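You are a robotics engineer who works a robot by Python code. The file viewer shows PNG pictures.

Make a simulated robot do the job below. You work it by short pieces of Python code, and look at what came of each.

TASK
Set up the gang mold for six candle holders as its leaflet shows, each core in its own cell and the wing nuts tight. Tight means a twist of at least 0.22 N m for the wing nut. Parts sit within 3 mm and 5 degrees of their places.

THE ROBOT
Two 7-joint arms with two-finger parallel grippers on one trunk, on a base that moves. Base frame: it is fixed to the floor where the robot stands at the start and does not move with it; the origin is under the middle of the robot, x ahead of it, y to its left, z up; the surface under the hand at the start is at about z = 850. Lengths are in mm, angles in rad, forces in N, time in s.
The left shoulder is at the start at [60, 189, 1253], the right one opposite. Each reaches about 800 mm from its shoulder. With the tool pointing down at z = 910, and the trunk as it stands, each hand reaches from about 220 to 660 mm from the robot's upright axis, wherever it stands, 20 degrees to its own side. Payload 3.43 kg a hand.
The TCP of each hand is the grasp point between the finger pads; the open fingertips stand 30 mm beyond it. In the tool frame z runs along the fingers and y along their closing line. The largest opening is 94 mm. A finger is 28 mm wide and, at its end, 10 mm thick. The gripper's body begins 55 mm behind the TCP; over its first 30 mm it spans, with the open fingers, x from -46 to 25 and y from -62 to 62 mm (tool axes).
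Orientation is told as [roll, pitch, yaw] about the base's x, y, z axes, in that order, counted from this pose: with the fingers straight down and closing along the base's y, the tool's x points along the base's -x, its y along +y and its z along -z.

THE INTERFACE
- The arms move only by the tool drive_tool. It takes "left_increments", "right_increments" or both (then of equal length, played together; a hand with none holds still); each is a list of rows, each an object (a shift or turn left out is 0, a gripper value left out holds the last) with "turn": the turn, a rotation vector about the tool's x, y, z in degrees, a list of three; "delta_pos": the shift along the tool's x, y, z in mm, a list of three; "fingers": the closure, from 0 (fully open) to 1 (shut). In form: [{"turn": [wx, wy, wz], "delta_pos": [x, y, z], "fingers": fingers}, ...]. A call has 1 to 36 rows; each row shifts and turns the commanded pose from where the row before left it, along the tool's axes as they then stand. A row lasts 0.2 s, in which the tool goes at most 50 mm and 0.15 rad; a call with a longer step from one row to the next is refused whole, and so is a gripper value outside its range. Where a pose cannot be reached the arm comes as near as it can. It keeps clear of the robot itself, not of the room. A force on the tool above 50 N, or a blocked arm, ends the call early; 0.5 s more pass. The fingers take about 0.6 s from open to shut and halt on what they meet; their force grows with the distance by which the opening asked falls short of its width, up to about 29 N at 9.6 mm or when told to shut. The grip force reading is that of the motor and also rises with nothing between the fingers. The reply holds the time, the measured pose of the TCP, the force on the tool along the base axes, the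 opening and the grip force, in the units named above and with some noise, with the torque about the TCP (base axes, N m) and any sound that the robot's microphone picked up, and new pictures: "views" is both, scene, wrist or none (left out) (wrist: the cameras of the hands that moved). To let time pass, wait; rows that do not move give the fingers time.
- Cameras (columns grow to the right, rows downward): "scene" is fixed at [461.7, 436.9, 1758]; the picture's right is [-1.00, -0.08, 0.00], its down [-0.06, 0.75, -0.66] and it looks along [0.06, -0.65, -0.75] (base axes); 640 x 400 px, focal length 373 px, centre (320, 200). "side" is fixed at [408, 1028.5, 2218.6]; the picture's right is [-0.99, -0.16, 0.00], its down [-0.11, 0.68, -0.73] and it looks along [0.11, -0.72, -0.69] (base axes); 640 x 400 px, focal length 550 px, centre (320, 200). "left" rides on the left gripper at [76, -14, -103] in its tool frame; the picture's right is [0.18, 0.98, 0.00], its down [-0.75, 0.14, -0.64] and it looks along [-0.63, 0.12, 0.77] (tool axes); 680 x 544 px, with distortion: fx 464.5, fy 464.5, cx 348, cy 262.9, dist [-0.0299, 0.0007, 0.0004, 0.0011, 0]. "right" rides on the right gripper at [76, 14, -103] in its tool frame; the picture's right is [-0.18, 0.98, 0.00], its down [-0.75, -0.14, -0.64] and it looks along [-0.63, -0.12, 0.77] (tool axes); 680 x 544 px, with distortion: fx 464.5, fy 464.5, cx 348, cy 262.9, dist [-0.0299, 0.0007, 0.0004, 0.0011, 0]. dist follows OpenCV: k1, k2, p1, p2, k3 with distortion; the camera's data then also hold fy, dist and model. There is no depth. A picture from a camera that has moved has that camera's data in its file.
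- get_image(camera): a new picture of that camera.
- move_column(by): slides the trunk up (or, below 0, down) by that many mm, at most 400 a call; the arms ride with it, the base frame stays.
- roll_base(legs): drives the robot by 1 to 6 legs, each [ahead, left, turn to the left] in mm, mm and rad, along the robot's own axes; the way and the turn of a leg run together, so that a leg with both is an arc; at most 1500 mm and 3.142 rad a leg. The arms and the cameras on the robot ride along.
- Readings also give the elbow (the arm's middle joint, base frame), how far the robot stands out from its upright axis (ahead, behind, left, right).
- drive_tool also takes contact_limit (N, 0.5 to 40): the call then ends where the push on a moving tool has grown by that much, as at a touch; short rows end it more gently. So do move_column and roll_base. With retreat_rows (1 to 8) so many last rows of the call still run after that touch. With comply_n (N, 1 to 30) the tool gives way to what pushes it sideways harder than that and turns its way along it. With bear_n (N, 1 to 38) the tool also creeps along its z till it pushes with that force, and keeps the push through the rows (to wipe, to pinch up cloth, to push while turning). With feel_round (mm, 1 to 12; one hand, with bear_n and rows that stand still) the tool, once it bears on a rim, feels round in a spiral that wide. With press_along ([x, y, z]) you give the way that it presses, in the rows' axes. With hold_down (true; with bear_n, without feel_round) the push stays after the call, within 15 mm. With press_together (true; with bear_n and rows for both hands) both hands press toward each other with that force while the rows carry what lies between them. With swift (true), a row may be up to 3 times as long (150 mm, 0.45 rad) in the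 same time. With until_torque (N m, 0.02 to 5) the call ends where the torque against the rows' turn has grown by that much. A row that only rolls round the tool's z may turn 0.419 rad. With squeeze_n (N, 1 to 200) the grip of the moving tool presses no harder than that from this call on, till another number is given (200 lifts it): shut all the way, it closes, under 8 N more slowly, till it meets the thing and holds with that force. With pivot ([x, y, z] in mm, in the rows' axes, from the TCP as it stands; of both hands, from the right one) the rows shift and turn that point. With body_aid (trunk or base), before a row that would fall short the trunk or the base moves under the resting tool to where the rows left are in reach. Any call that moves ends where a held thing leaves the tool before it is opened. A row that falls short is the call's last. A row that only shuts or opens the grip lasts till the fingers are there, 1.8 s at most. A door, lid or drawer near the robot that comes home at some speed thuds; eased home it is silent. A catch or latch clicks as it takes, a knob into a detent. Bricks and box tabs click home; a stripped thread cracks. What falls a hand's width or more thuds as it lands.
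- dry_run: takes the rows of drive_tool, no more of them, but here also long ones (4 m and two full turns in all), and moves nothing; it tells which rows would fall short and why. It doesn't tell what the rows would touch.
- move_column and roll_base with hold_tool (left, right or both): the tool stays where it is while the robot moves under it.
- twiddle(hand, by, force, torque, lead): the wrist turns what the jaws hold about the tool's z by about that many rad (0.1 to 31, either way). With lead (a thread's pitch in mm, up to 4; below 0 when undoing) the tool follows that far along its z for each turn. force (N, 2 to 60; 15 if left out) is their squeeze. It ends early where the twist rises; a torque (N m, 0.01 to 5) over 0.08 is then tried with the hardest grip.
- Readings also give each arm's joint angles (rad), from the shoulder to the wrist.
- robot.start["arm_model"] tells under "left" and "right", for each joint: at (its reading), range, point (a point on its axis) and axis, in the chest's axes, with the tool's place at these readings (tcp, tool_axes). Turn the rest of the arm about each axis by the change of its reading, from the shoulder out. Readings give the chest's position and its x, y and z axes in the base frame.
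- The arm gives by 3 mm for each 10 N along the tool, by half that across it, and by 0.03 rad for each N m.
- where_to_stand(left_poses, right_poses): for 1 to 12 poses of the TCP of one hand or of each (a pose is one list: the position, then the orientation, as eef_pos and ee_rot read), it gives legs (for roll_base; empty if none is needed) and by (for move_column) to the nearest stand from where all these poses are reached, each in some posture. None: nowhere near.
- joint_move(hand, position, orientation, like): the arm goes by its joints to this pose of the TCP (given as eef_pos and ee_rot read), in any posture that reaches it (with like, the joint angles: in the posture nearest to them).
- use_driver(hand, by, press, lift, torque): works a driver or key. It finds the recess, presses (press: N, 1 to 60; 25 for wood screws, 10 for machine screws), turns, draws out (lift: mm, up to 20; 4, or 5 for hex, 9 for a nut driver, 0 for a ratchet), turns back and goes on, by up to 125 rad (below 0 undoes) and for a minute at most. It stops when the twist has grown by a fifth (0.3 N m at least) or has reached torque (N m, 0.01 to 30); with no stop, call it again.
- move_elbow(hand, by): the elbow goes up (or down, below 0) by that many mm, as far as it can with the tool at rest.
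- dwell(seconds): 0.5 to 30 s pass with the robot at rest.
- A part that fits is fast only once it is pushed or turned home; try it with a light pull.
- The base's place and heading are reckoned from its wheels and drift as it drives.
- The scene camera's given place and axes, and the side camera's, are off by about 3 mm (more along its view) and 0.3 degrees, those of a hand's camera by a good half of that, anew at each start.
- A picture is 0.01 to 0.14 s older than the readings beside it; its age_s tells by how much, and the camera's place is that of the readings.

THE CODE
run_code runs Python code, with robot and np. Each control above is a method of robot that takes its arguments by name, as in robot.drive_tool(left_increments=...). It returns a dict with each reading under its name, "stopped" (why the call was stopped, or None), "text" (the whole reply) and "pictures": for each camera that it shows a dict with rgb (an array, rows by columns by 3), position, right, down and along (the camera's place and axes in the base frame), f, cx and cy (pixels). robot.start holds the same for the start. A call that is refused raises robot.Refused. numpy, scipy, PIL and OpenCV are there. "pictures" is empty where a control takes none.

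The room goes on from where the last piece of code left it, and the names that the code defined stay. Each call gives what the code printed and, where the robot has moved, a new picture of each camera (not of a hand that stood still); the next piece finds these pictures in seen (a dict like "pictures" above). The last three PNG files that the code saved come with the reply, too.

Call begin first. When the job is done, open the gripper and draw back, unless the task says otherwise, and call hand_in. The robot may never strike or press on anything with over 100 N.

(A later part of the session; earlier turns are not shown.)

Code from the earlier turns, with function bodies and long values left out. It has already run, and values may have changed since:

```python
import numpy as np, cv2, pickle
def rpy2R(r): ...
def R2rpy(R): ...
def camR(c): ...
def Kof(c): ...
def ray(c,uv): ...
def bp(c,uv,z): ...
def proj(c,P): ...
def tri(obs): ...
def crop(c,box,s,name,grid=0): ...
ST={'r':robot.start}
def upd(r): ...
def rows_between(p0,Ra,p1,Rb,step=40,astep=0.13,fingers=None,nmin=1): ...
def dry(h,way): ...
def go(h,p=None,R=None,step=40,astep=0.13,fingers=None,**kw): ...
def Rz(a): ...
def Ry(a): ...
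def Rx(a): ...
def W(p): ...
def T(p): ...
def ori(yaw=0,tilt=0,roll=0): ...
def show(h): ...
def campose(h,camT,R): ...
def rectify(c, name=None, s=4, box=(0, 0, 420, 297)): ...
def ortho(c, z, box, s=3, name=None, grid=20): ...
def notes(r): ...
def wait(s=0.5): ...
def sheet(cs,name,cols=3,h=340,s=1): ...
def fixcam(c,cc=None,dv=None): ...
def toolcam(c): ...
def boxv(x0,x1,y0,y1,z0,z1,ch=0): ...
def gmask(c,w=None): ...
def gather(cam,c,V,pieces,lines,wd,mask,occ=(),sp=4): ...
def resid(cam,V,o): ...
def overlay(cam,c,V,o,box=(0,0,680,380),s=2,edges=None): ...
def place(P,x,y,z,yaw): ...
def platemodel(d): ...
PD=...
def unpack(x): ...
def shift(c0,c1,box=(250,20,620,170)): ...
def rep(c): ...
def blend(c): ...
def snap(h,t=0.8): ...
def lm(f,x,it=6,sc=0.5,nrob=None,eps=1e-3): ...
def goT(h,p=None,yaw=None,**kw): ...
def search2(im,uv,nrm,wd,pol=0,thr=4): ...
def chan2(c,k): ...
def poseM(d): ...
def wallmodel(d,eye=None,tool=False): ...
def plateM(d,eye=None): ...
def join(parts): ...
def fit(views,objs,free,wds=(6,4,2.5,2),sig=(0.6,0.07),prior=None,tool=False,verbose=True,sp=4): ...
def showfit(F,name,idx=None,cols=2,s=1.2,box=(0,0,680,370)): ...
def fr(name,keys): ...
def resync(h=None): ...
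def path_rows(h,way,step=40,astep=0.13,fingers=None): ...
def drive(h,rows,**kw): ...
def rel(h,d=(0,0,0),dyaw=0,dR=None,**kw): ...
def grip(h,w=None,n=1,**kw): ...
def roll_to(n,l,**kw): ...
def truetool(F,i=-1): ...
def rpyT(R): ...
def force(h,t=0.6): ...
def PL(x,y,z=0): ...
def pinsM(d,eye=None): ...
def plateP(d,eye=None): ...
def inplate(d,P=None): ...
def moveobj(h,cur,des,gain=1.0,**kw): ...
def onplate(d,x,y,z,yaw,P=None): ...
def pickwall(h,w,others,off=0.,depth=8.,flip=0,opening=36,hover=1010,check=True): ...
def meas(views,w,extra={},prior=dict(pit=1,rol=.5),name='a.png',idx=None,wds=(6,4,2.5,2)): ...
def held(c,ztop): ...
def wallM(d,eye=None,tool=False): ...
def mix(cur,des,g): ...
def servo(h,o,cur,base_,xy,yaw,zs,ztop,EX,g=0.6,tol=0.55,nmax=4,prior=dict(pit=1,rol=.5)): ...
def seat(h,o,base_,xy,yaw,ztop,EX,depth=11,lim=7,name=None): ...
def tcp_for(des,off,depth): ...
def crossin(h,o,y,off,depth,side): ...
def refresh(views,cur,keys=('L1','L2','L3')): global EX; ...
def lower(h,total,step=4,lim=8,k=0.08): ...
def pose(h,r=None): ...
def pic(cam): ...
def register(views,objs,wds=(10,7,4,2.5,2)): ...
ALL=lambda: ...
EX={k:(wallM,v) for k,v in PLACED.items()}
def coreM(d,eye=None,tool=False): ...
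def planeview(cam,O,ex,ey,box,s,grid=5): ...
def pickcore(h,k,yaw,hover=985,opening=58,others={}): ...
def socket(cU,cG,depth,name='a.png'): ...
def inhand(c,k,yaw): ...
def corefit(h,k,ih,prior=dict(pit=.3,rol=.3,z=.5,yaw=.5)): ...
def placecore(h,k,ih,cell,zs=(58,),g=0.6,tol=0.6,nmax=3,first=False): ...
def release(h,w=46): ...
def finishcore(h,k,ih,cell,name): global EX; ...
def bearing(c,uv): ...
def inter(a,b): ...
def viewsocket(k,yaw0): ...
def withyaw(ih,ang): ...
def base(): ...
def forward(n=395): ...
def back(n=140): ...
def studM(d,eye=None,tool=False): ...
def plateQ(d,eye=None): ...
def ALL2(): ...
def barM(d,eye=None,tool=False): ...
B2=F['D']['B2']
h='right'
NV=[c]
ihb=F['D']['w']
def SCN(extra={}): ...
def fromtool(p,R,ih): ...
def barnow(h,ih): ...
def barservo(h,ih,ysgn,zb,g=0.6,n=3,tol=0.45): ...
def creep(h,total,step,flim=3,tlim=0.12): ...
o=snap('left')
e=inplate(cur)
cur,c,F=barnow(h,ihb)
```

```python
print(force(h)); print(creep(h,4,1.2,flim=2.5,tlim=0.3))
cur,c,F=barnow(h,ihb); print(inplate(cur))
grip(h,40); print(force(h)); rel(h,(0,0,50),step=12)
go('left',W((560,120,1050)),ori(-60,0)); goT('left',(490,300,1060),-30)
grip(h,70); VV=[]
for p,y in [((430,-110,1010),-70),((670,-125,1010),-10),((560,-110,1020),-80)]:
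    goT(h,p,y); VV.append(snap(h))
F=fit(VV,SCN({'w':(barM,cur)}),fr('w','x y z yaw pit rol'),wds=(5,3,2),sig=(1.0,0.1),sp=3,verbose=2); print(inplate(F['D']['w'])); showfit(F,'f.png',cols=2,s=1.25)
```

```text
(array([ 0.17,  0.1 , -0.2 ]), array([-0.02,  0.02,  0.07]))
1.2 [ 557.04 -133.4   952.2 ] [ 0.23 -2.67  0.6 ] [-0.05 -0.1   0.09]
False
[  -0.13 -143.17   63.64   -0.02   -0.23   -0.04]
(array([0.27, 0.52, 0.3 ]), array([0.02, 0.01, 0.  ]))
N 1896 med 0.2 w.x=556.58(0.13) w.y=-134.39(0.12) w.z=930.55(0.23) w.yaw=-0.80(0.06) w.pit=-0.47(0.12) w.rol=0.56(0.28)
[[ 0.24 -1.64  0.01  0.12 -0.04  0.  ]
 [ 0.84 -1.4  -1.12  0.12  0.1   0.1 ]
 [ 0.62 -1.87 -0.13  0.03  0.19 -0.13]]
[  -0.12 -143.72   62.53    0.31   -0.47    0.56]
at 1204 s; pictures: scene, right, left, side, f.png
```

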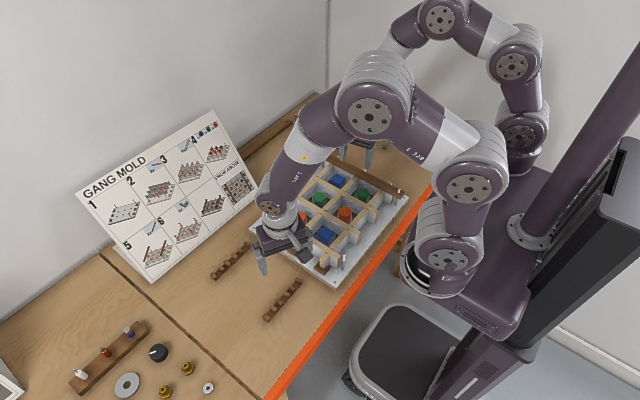

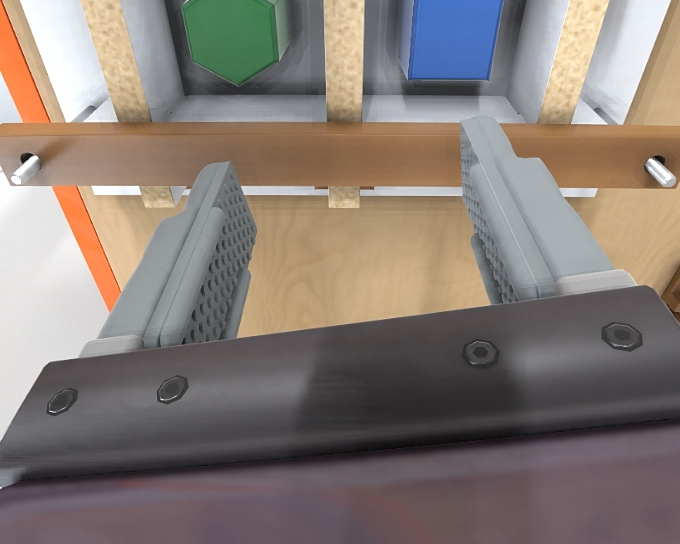

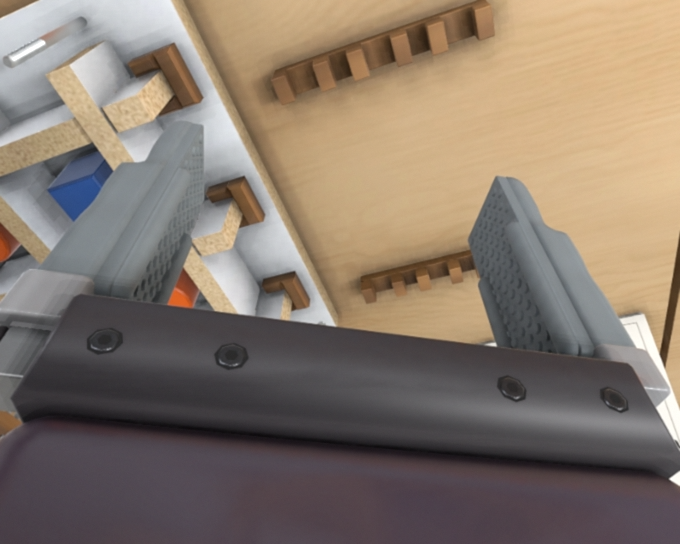

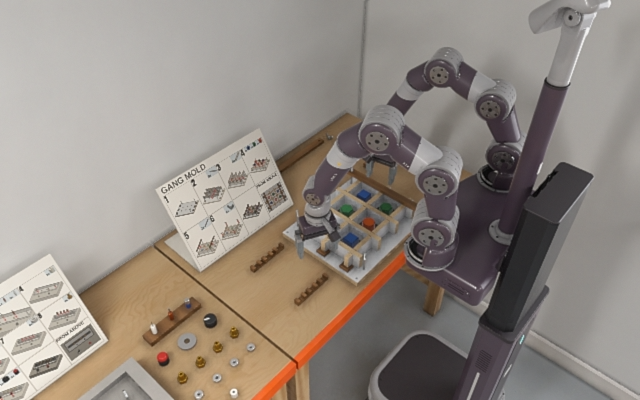

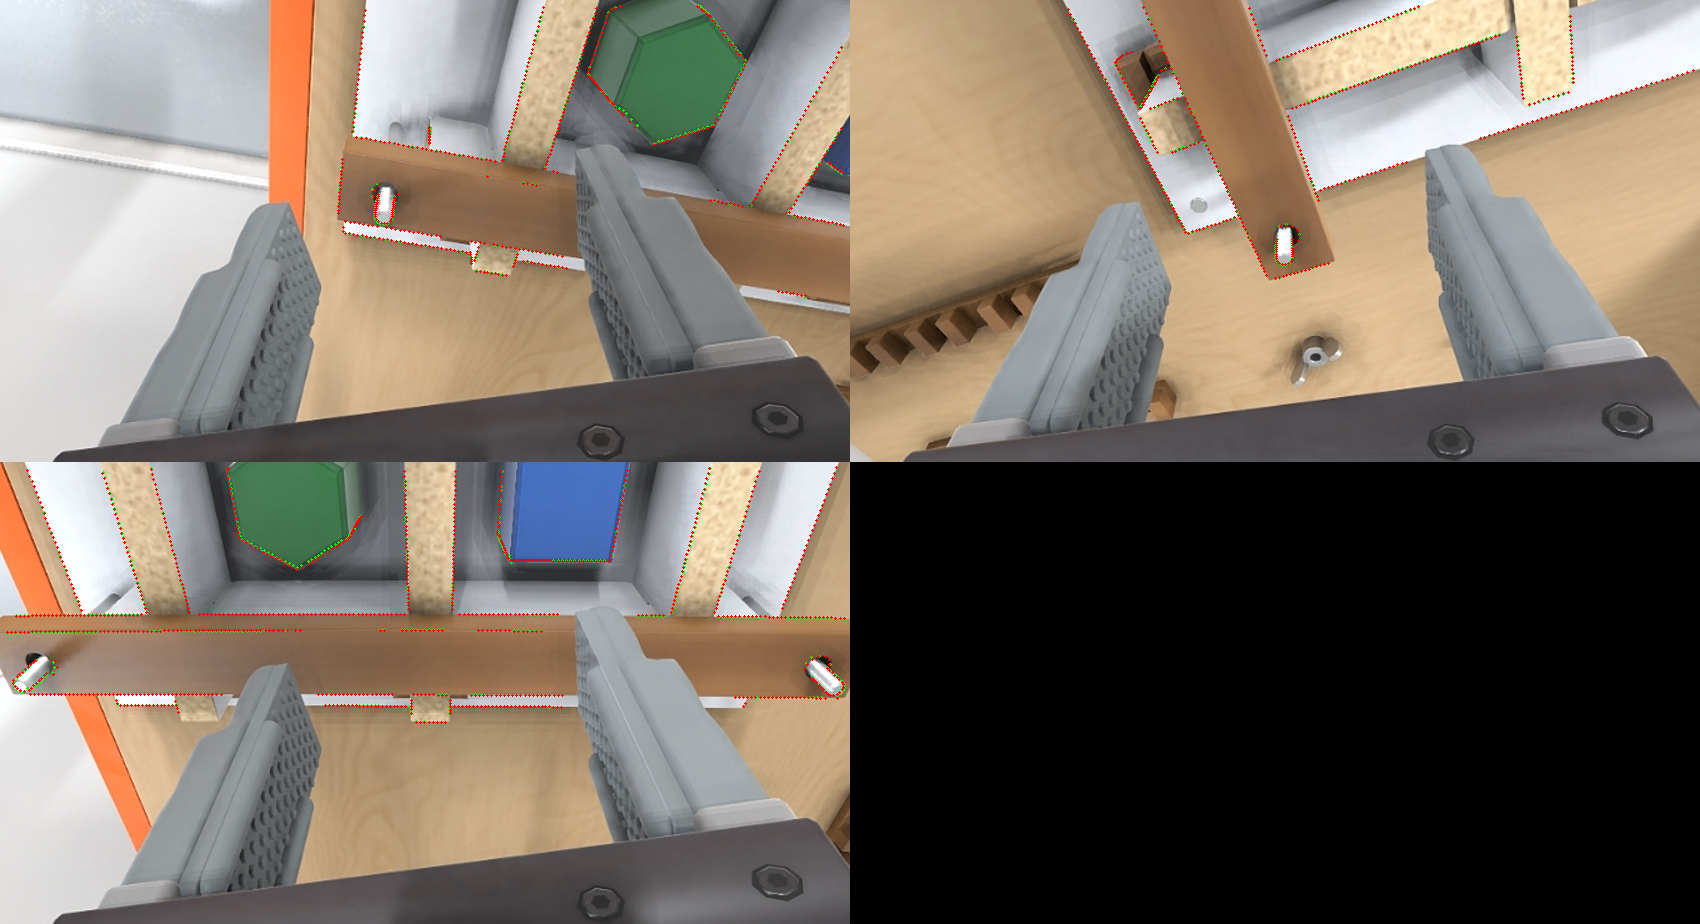

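```python
d0=dict(F['D']['w'],pit=0.,rol=0.,z=931.5)
Fa=fit(VV,SCN({'w':(barM,d0)}),fr('w','x y z yaw w H L'),wds=(4,3,2),sig=(1.0,0.1),sp=3); print(inplate(Fa['D']['w']))
Fb=fit(VV,SCN({'w':(barM,Fa['D']['w'])}),fr('w','x y z yaw pit w H L'),wds=(3,2),sig=(1.0,0.1),sp=3); print(inplate(Fb['D']['w']))
EX['BR']=(barM,Fa['D']['w'])
goT(h,(600,-130,1045),0); forward(395)
```

```text
N 1814 med 0.15 w.x=556.51(0.11) w.y=-134.44(0.12) w.z=932.39(0.26) w.yaw=-1.09(0.03) w.w=23.61(0.14) w.H=18.19(0.34) w.L=315.38(0.30)
[  -0.2  -143.78   64.37    0.02    0.      0.  ]
N 1796 med 0.16 w.x=556.59(0.18) w.y=-134.49(0.15) w.z=932.28(0.32) w.yaw=-1.10(0.05) w.pit=0.06(0.11) w.w=23.65(0.16) w.H=18.13(0.39) w.L=315.53(0.38)
[  -0.11 -143.83   64.26    0.01    0.06    0.  ]
base [396.66  -0.21  -0.16] None
register: med 0.20 N 895 yaw -0.00 shift [ 4.89 -0.9  -1.29] scatter [0.44 0.99 0.32]
[401.55  -1.08  -0.16]
at 1219 s; pictures: scene, right, left, side
```

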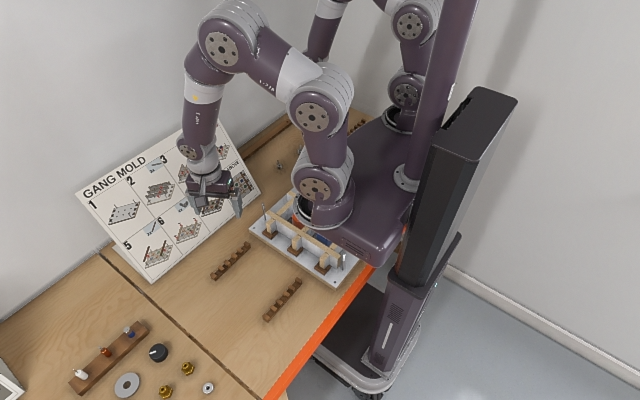

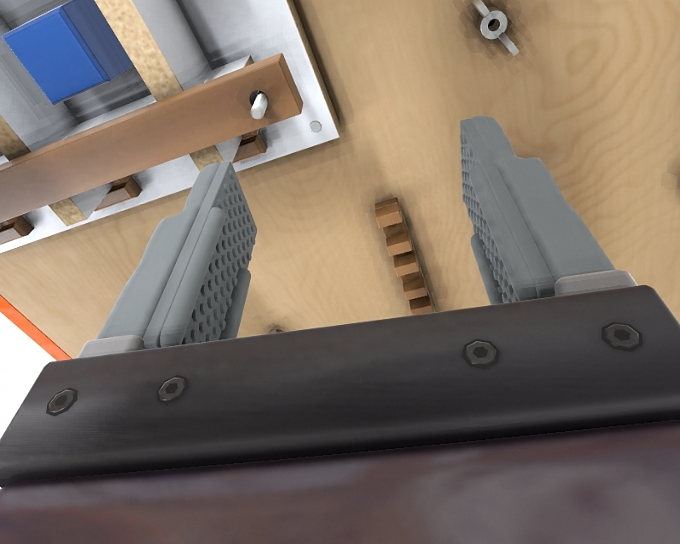

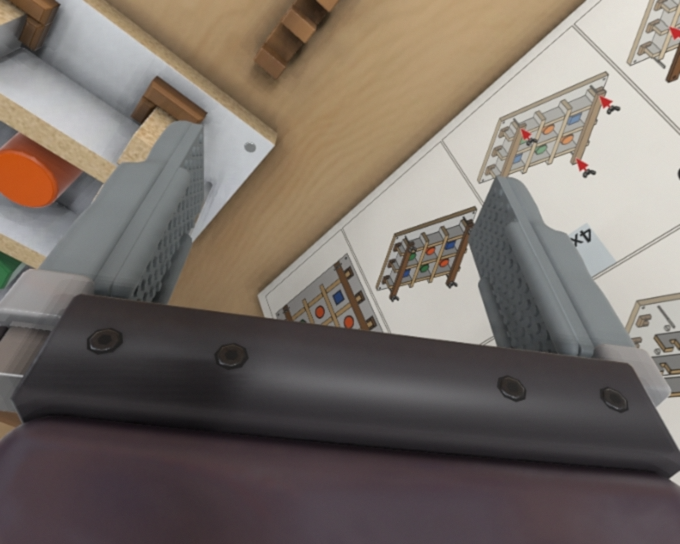

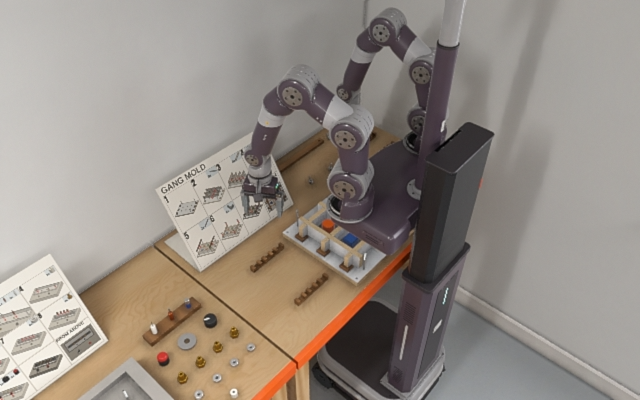

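```python
EX['BR']=(barM,dict(Fa['D']['w'],w=25.9,H=13.8,z=931.8,L=316.))
BV=[]
goT('right',(850,-150,1000),-30)
for p,y in [((940,-250,935),-30),((935,-120,945),0),((930,-50,950),35)]:
    t=dry('right',[(W(p),ori(y))])
    if not t.startswith('every'): print(p,y,t[:200]); continue
    goT('right',p,y); BV.append(snap('right'))
F=fit(BV,{'B2':(barM,B2)},fr('B2','x y yaw'),wds=(8,5,3,2),sp=3,verbose=2); B2=F['D']['B2']; showfit(F,'f.png',cols=2,s=1.25); NV+=BV[:1]
goT(h,(930,-130,950),0); grip(h,46)
print(dry(h,[(W((B2['x'],B2['y'],930)),ori(B2['yaw']-180)),(W((B2['x'],B2['y'],883)),None),(W((B2['x'],B2['y'],930)),None)]))
```

```text
N 957 med 0.15 B2.x=962.99(0.51) B2.y=-120.52(0.55) B2.yaw=89.09(0.07)
[[-0.42  0.39  1.1   0.01  0.04  0.01]
 [ 0.03  0.16  0.5  -0.01  0.06  0.01]
 [ 0.39 -0.56  1.22 -0.04  0.04 -0.  ]]
every row is in reach
at 1231 s; pictures: scene, right, side, f.png
```

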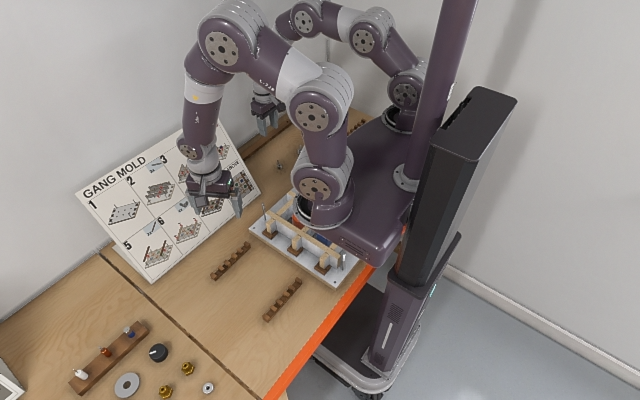

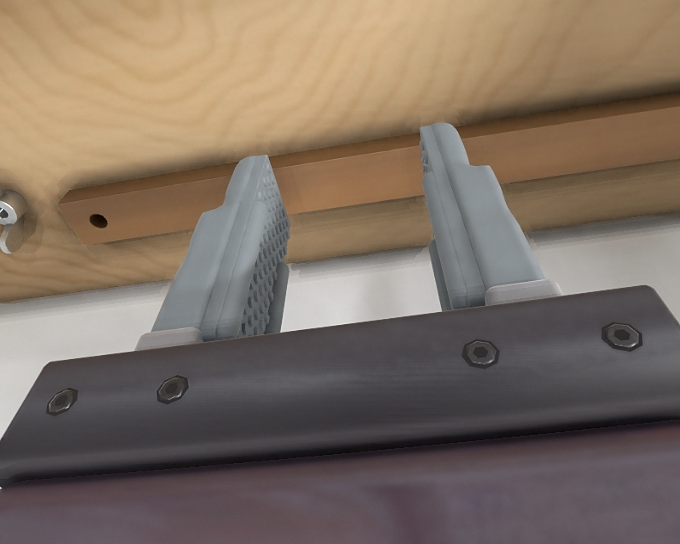

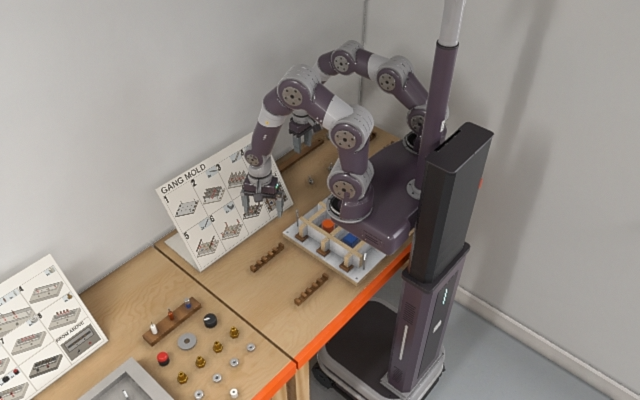

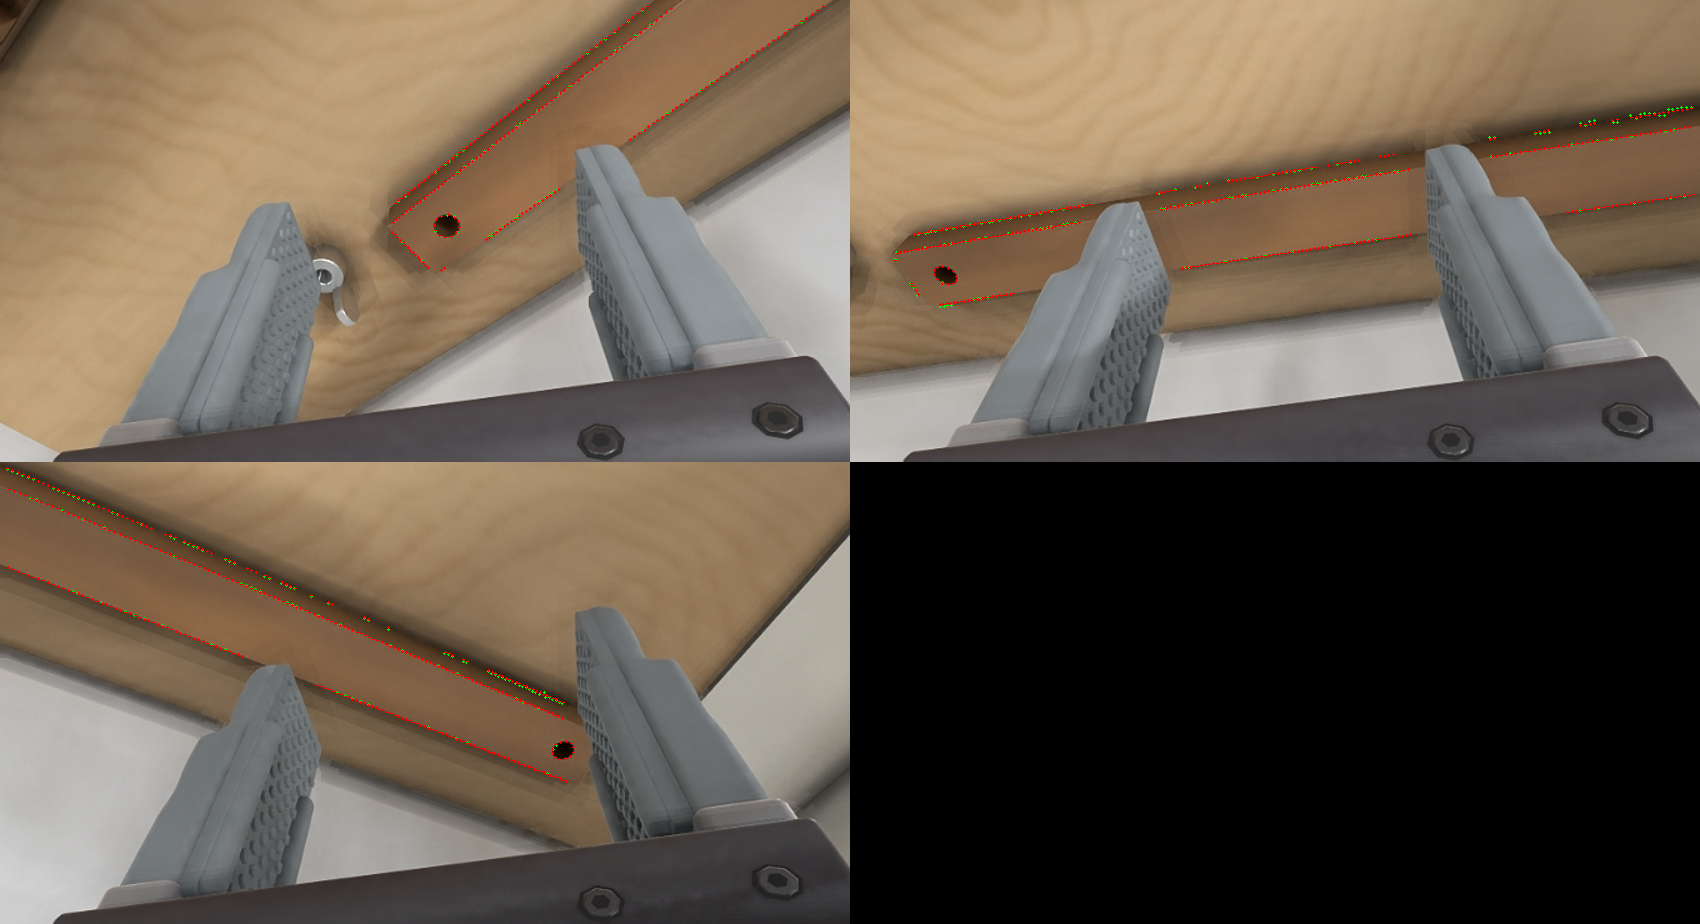

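```python
goT(h,(935,B2['y'],935),B2['yaw']-180)
goT(h,(B2['x'],B2['y'],925),step=10,contact_limit=8)
goT(h,(B2['x'],B2['y'],900),step=10,contact_limit=8)
c=snap(h); F=fit([c],{'B2':(barM,B2)},[],wds=(5,3,2),sp=3,verbose=2); p,R=truetool(F); print(p,rpyT(R)); show(h)
rel(h,(0.6*(B2['x']-p[0]),0.6*(B2['y']-p[1]),882.8-p[2]),step=6,contact_limit=6); show(h)
c1=snap(h); grip(h,None); c2=snap(h); show(h)
pg=0.5*(T(c1['tcp'])+T(c2['tcp'])); off=(Rz(-(B2['yaw']-180))@(np.array([B2['x'],B2['y'],B2['z']])-pg)); print(pg,off)
rel(h,(0,0,20),step=8); print(force(h)); c3=snap(h); show(h)
```

```text
N 139 med 0.09 
[[ 0.85 -0.01 -0.91  0.01 -0.01  0.05]]
[ 962.41 -119.18  899.9 ] [  0.1   -0.11 -90.69]
right T [ 962.64 -119.72  900.6 ] rpyT [  0.11  -0.06 -90.8 ] F [-0.36  0.6   0.4 ] tq [-0.02 -0.03 -0.03] w 46.0 g 0.1 q [-0.15  1.14  0.34  0.98 -0.    0.68  1.73]
right T [ 963.87 -120.04  883.1 ] rpyT [  0.06  -0.06 -90.8 ] F [-1.44 -0.53 -0.6 ] tq [ 0.04 -0.02 -0.01] w 46.0 g 0.2 q [-0.14  1.2   0.33  0.94 -0.    0.68  1.73]
right T [ 963.45 -120.52  883.4 ] rpyT [ -0.06  -0.06 -90.8 ] F [ 0.25  0.74 -0.1 ] tq [-0.04  0.03  0.  ] w 25.3 g 29.1 q [-0.14  1.2   0.33  0.93 -0.    0.68  1.72]
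[ 962.85 -120.69  883.4 ] [ -0.18   0.14 -20.3 ]
(array([ 0.51,  0.31, -0.9 ]), array([ 0.04,  0.  , -0.03]))
right T [ 963.66 -120.86  903.8 ] rpyT [  0.06  -0.17 -90.8 ] F [-0.73 -0.33  0.5 ] tq [-0.01 -0.04  0.  ] w 25.3 g 28.9 q [-0.14  1.13  0.34  0.98 -0.    0.69  1.73]
at 1244 s; pictures: scene, right, side
```

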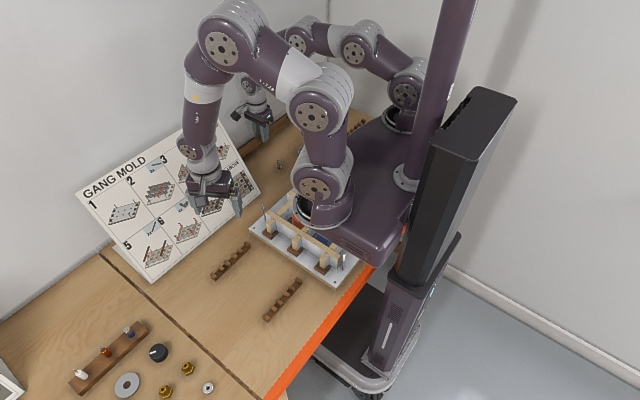

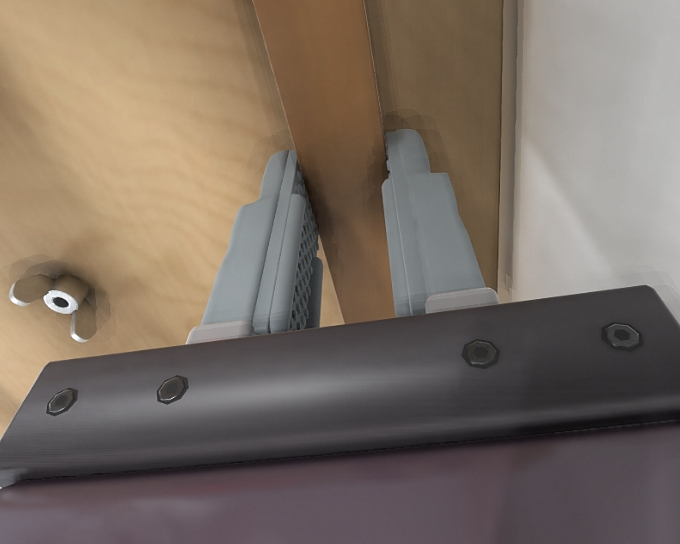

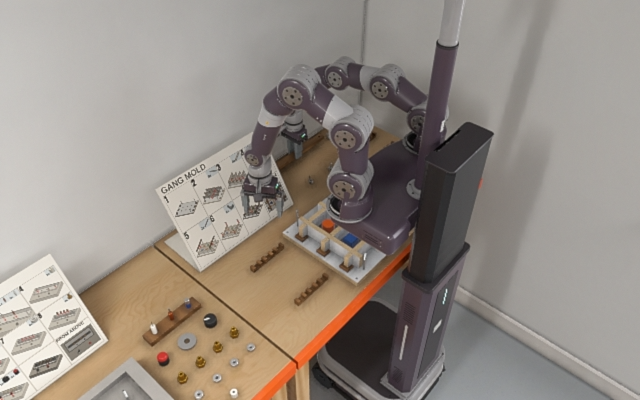

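```python
goT(h,(945,-140,950),step=20); goT(h,(850,-250,1040),step=30); goT(h,(740,-300,1040),step=30)
back(140)
goT('left',(470,380,1060),-60)
goT(h,(600,-250,1040),step=30); goT(h,(557,-135,1030),-1.1,step=20,astep=0.1)
pc=PL(0,144.05,0)
print(dry(h,[(W((pc[0],pc[1],1020)),ori(PD['yaw'])),(W((pc[0],pc[1],950)),None)]))
goT(h,(pc[0],pc[1],1015),PD['yaw'],step=25)
c=held(snap(h),20); ihb=dict(B2,x=-0.2,y=0.,z=-20.3,yaw=0.,pit=0.,rol=0.)
F=fit([c],{'w':(barM,ihb)},fr('w','y yaw z pit'),tool=True,sig=None,wds=(5,3,2),sp=3,prior={'z':1,'pit':0.5}); ihb=F['D']['w']
cur,c,F=barnow(h,ihb); print(inplate(cur),F['med'],F['N']); show(h)
```

```text
base [153.72   2.65  -0.16] None
register: med 0.29 N 713 yaw -0.25 shift [-4.51 -0.05  0.63] scatter [0.   0.   0.18]
[148.39   4.21  -0.41]
every row is in reach
N 44 med 0.09 w.y=0.03(0.22) w.yaw=-0.05(0.13) w.z=-20.30(1.00) w.pit=-0.00(0.50)
[  1.02 146.31 125.76  -0.23  -0.01   0.11] 0.2961848887796084 561
right T [ 564.43  155.98 1014.1 ] rpyT [ 0.06  0.06 -1.33] F [-0.63  1.02 -1.5 ] tq [ 0.01 -0.01  0.02] w 25.3 g 29.1 q [-0.77  0.82  0.36  1.18  0.    0.78  0.79]
at 1265 s; pictures: scene, right, left, side
```

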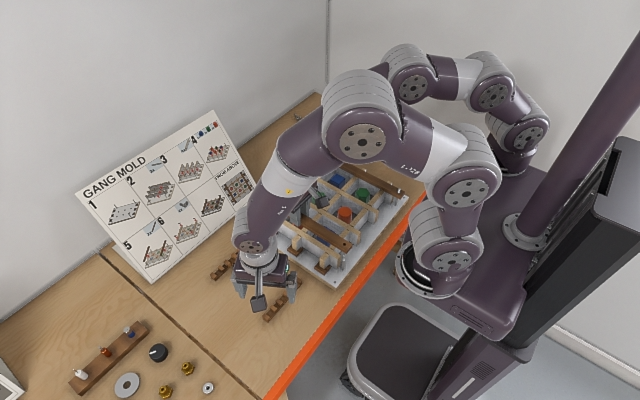

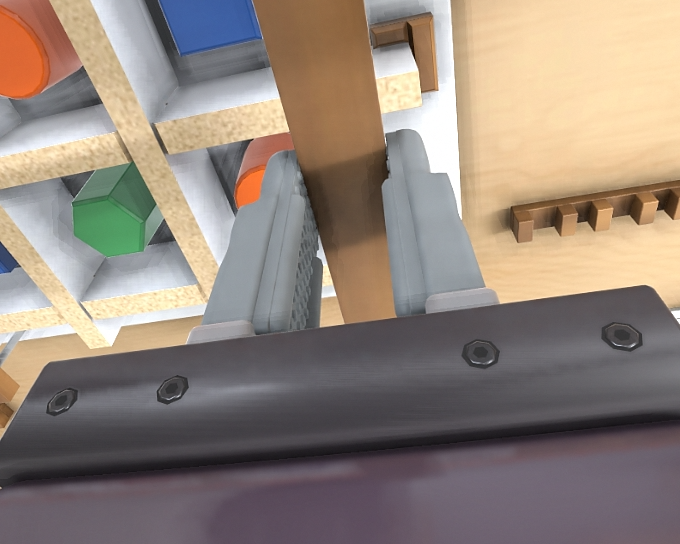

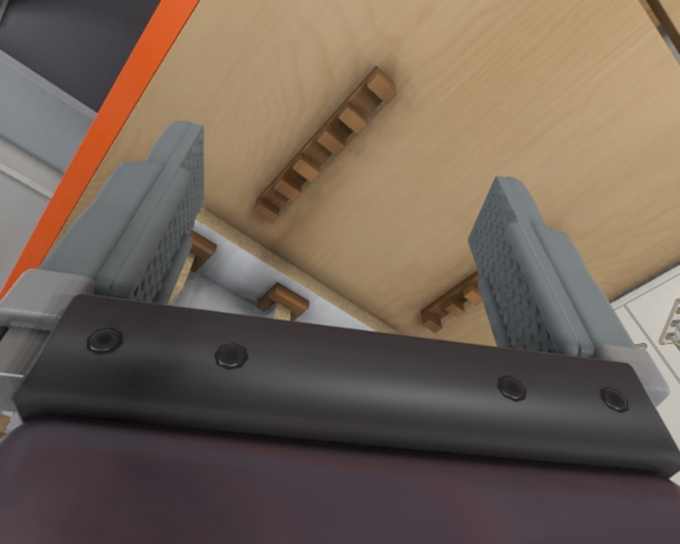

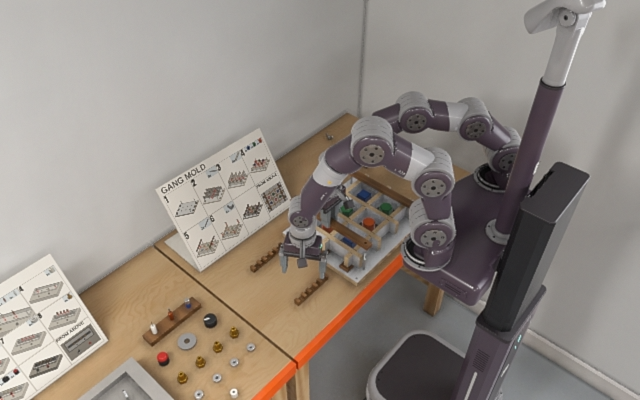

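```python
for p,R in [((440,270,1020),ori(-95,12)),((455,270,1020),ori(-105,12)),((470,280,1020),ori(-110,12))]:
    t=dry('left',[(W(p),R)]); print(p,t[:200])
    if t.startswith('every'): go('left',W(p),R,step=25); break
cur,c=barservo(h,ihb,1,92,n=1)
cur,c=barservo(h,ihb,1,83,n=2)
o=snap('left'); F=fit([o,c],SCN({'w':(barM,cur)}),fr('w','x y z pit'),wds=(6,4,3,2),sig=(1.0,0.1),sp=3,verbose=2,prior={'pit':0.5,'z':0.3}); print(inplate(F['D']['w']),inplate(cur)); showfit(F,'f.png',cols=2,s=1.25)
```

```text
(440, 270, 1020) every row is in reach
bar err [ 0.99  2.25 19.98 -0.23 -0.01  0.1 ] F [-0.87 -0.3  -0.7 ] 0.28
bar err [-0.99 -0.    0.09  0.3   0.02  0.06] F [ 0.81 -0.56 -0.4 ] 0.31
bar err [-0.98  0.03  9.12  0.3   0.03  0.06] F [-1.53  0.01  0.3 ] 0.32
bar err [-1.07  0.58 -0.15 -0.18  0.06 -0.05] F [-0.51 -0.9  -0.4 ] 0.32
bar err [-0.05  0.51  0.35 -0.18  0.06 -0.05] F [-1.25 -0.06 -0.9 ] 0.36
N 1260 med 0.3 w.x=561.69(0.33) w.y=153.86(0.12) w.z=965.48(0.18) w.pit=0.25(0.08)
[[-0.63 -0.45 -1.41 -0.09 -0.    0.  ]
 [ 0.12 -0.74 -1.21  0.02 -0.06  0.1 ]]
[ -0.57 144.57  97.46  -0.18   0.25  -0.05] [ -0.05 144.56  97.15  -0.18   0.06  -0.05]
at 1274 s; pictures: scene, right, left, side, f.png
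```

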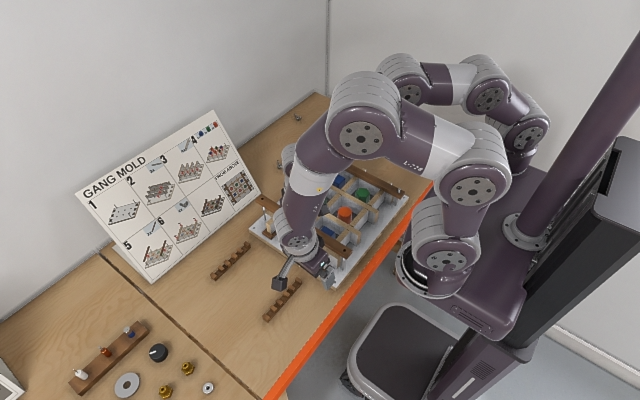

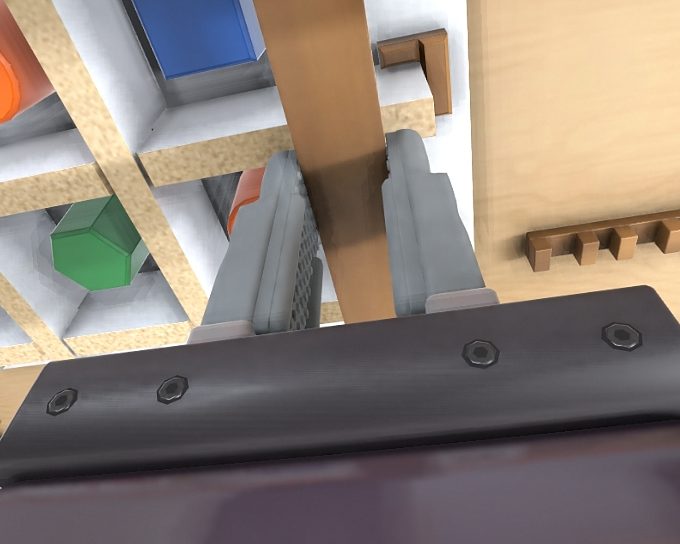

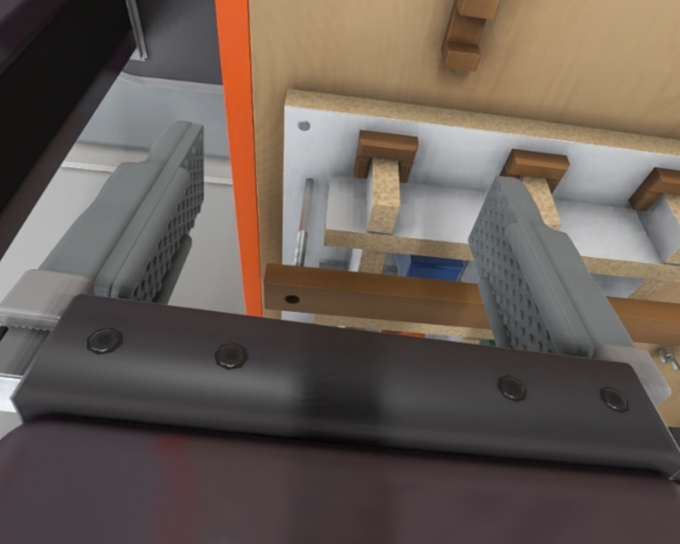

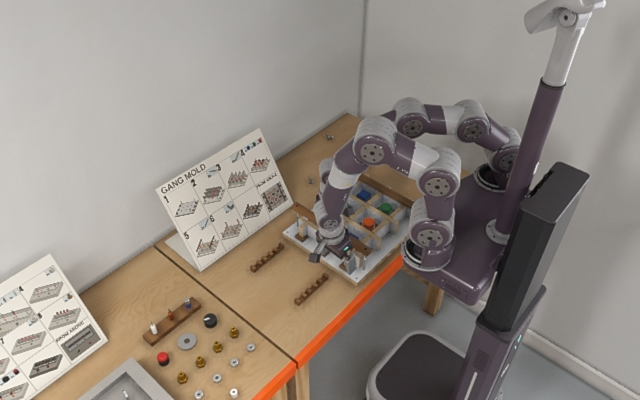

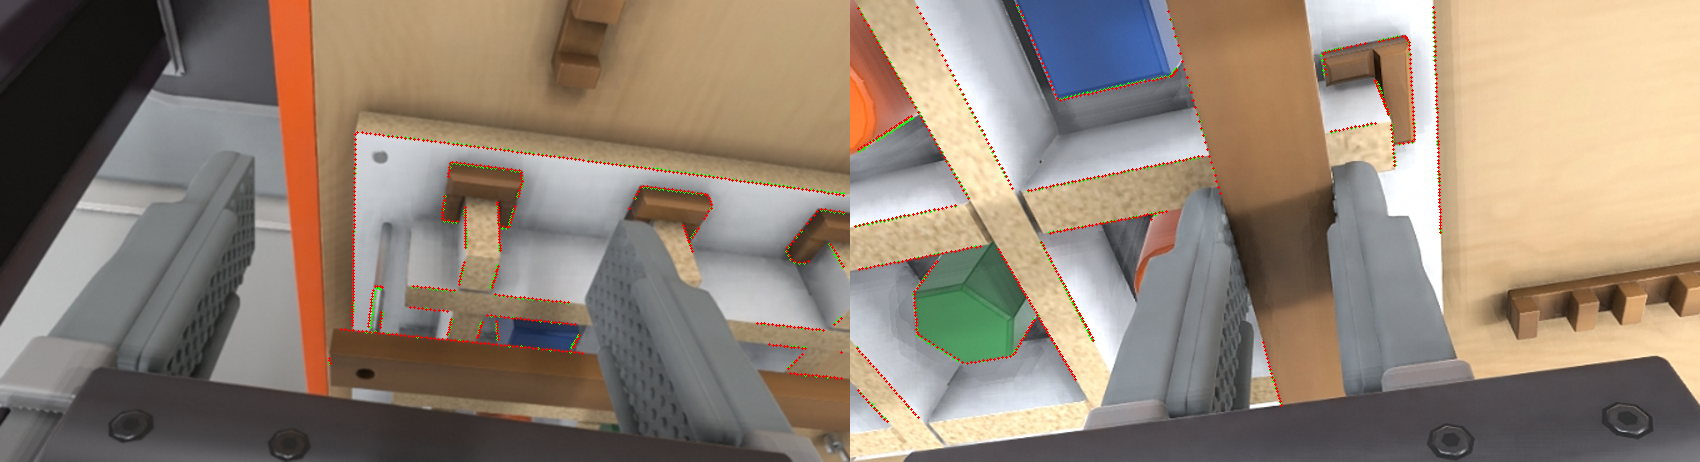

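```python
hp=T(bp(F['cams'][0],(292,299),F['D']['w']['z']+0.6)); print('hole',inplate(dict(x=hp[0],y=hp[1],z=hp[2],yaw=0,pit=0,rol=0))[:3])
ihb['x']-=0.4
rel(h,(0.3,-0.4,-2),0.1); cur,c,F=barnow(h,ihb); print(inplate(cur))
print(creep(h,10,2.5))
cur,c,F=barnow(h,ihb); print(inplate(cur))
o=snap('left'); F=fit([o,c],SCN({'w':(barM,cur)}),fr('w','x y z pit'),wds=(5,3,2),sig=(1.0,0.1),sp=3,verbose=2,prior={'pit':1,'z':0.3}); print(inplate(F['D']['w'])); showfit(F,'f.png',cols=2,s=1.25)
```

```text
hole [-143.2   145.51   98.06]
[ -0.46 143.83  94.95   0.34   0.09  -0.08]
2.5 [563.87 152.18 982.1 ] [ 0.63 -1.02  0.3 ] [0.   0.01 0.05]
5.0 [563.74 154.19 979.5 ] [ 0.98 -0.46  1.  ] [ 0.03 -0.01  0.03]
7.5 [563.76 153.16 977.1 ] [-0.53 -0.67 -0.3 ] [ 0.03 -0.02  0.06]
10.0 [562.85 153.32 975.  ] [-0.46  0.19  0.3 ] [0.04 0.03 0.03]
True
[ -0.04 143.37  85.95   0.34   0.05  -0.06]
N 1253 med 0.31 w.x=562.12(0.20) w.y=152.63(0.11) w.z=954.00(0.16) w.pit=0.35(0.08)
[[-0.61 -0.47 -1.39 -0.09  0.   -0.02]
 [ 0.09 -0.57 -0.68  0.05 -0.04  0.12]]
[ -0.12 143.34  85.98   0.34   0.35  -0.06]
at 1283 s; pictures: scene, right, side, f.png
```

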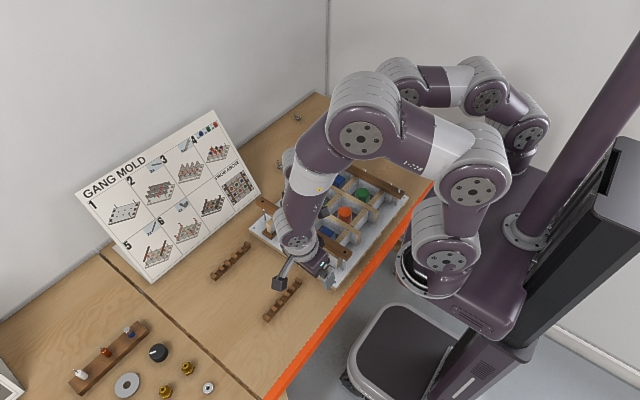

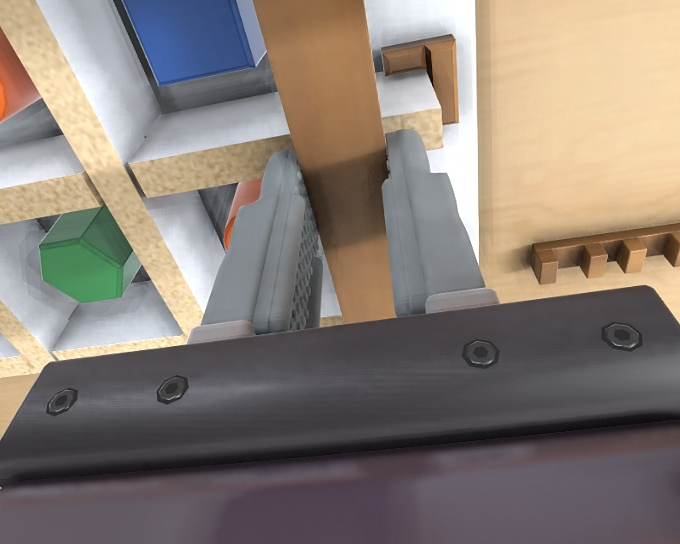

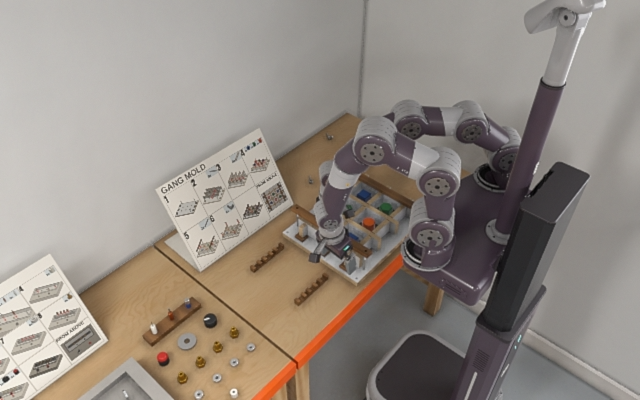

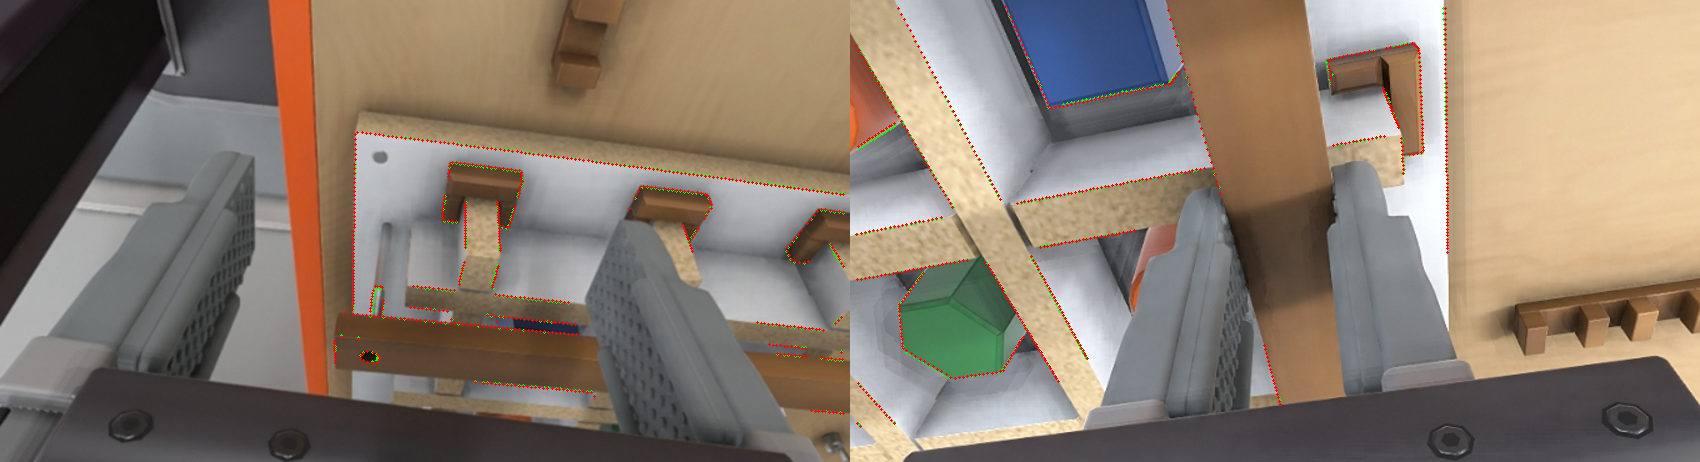

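```python
rel(h,(0,0.3,0)); print(creep(h,16,4,flim=4,tlim=0.35))
cur,c,F=barnow(h,ihb); e=inplate(cur); print(e)
rel(h,(-0.4*e[0],-0.4*(e[1]-144.05),0))
print(creep(h,float(e[2]-63.8+0.5),1.5,flim=3.5,tlim=0.35))
cur,c,F=barnow(h,ihb); print(inplate(cur), force(h))
```

```text
4 [562.27 152.75 970.8 ] [ 0.47 -0.77 -0.2 ] [0.04 0.03 0.01]
8 [563.43 154.12 966.  ] [ 2.13 -0.81 -1.1 ] [ 0.01 -0.04  0.01]
12 [563.26 154.02 963.1 ] [1.33 1.28 0.4 ] [-0.01  0.01 -0.04]
16 [562.13 154.17 959.4 ] [-0.23  0.56 -0.6 ] [ 0.02 -0.03 -0.01]
True
[ -0.05 144.52  70.47   0.31   0.14   0.02]
1.5 [563.18 153.17 957.  ] [ 0.68 -1.11  0.  ] [-0.   -0.01  0.  ]
3.0 [562.41 154.68 956.4 ] [ 0.91  0.44 -0.6 ] [ 0.02 -0.02  0.  ]
4.5 [561.65 154.59 954.  ] [-0.89 -0.66  0.  ] [-0.   -0.04  0.02]
6.0 [563.97 153.4  953.2 ] [ 2.93 -0.2   0.5 ] [ 0.02 -0.11 -0.13]
7.2 [562.63 154.7  952.5 ] [0.56 0.23 4.  ] [0.04 0.16 0.06]
False
[  0.   144.63  63.8    0.27  -0.16   0.04] (array([0.29, 0.29, 2.7 ]), array([0.01, 0.17, 0.11]))
at 1298 s; pictures: scene, right, side
```

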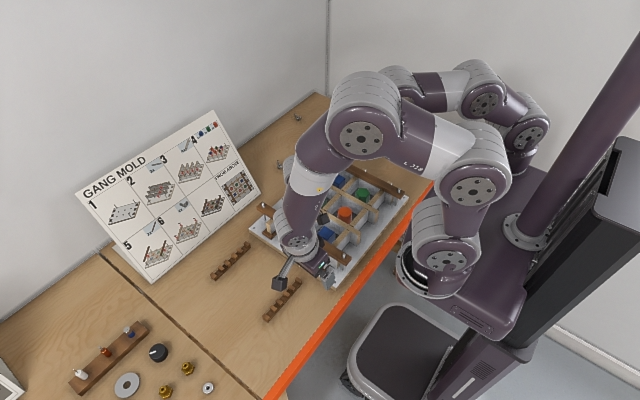

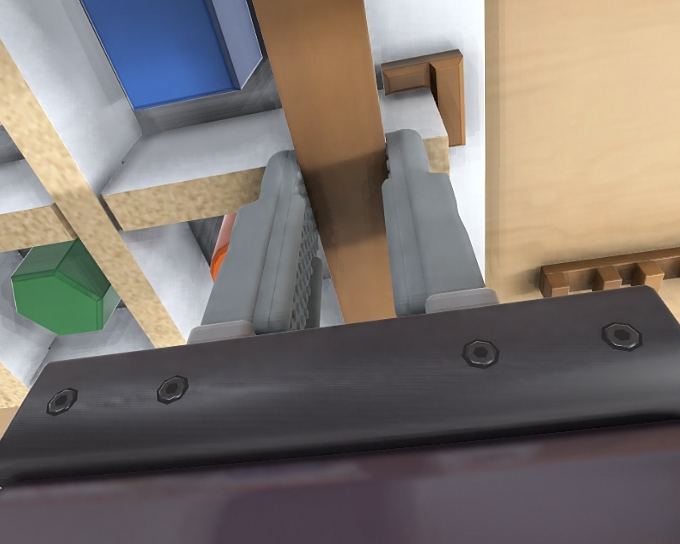

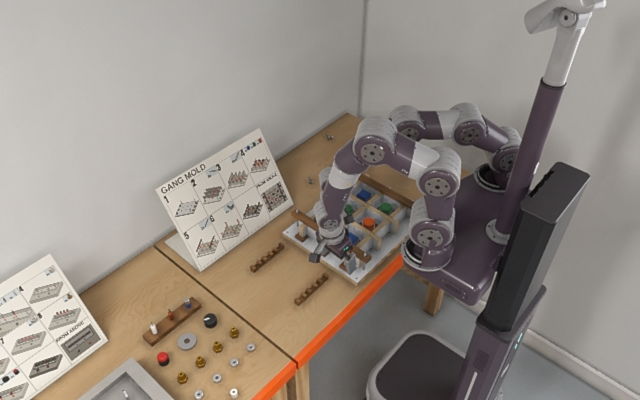

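```python
grip(h,40); print(force(h)); rel(h,(0,0,55),step=12)
goT('left',(470,380,1060),-60); grip(h,70)
goT(h,(560,115,1020),80); v=snap(h)
F=fit([v],SCN({'w':(barM,cur)}),fr('w','x y yaw'),wds=(5,3,2),sig=(1.0,0.1),sp=3,verbose=2); print(inplate(F['D']['w'])); showfit(F,'f.png',cols=1,s=1.5)
EX['BL']=(barM,dict(F['D']['w'],pit=0.,rol=0.))
goT(h,(560,-200,1030),20); goT(h,(585,-360,960),0)
N1V=[]
for p,y in [((585,-360,905),0),((585,-360,905),45),((585,-360,905),90),((585,-360,905),-45),((585,-360,905),-90)]:
    goT(h,p,y); N1V.append(snap(h))
sheet([crop(c,(250,60,450,240),2.8,None) for c in N1V],'g.png',cols=3)
```

```text
(array([-0.36, -0.57, -0.6 ]), array([0.03, 0.02, 0.  ]))
N 846 med 0.32 w.x=566.43(0.29) w.y=154.84(0.08) w.yaw=-1.08(0.05)
[[-0.02 -0.12  0.28  0.1  -0.01 -0.1 ]]
[  4.15 145.64  63.8    0.02  -0.16   0.04]
at 1326 s; pictures: scene, right, left, side, f.png, g.png
```

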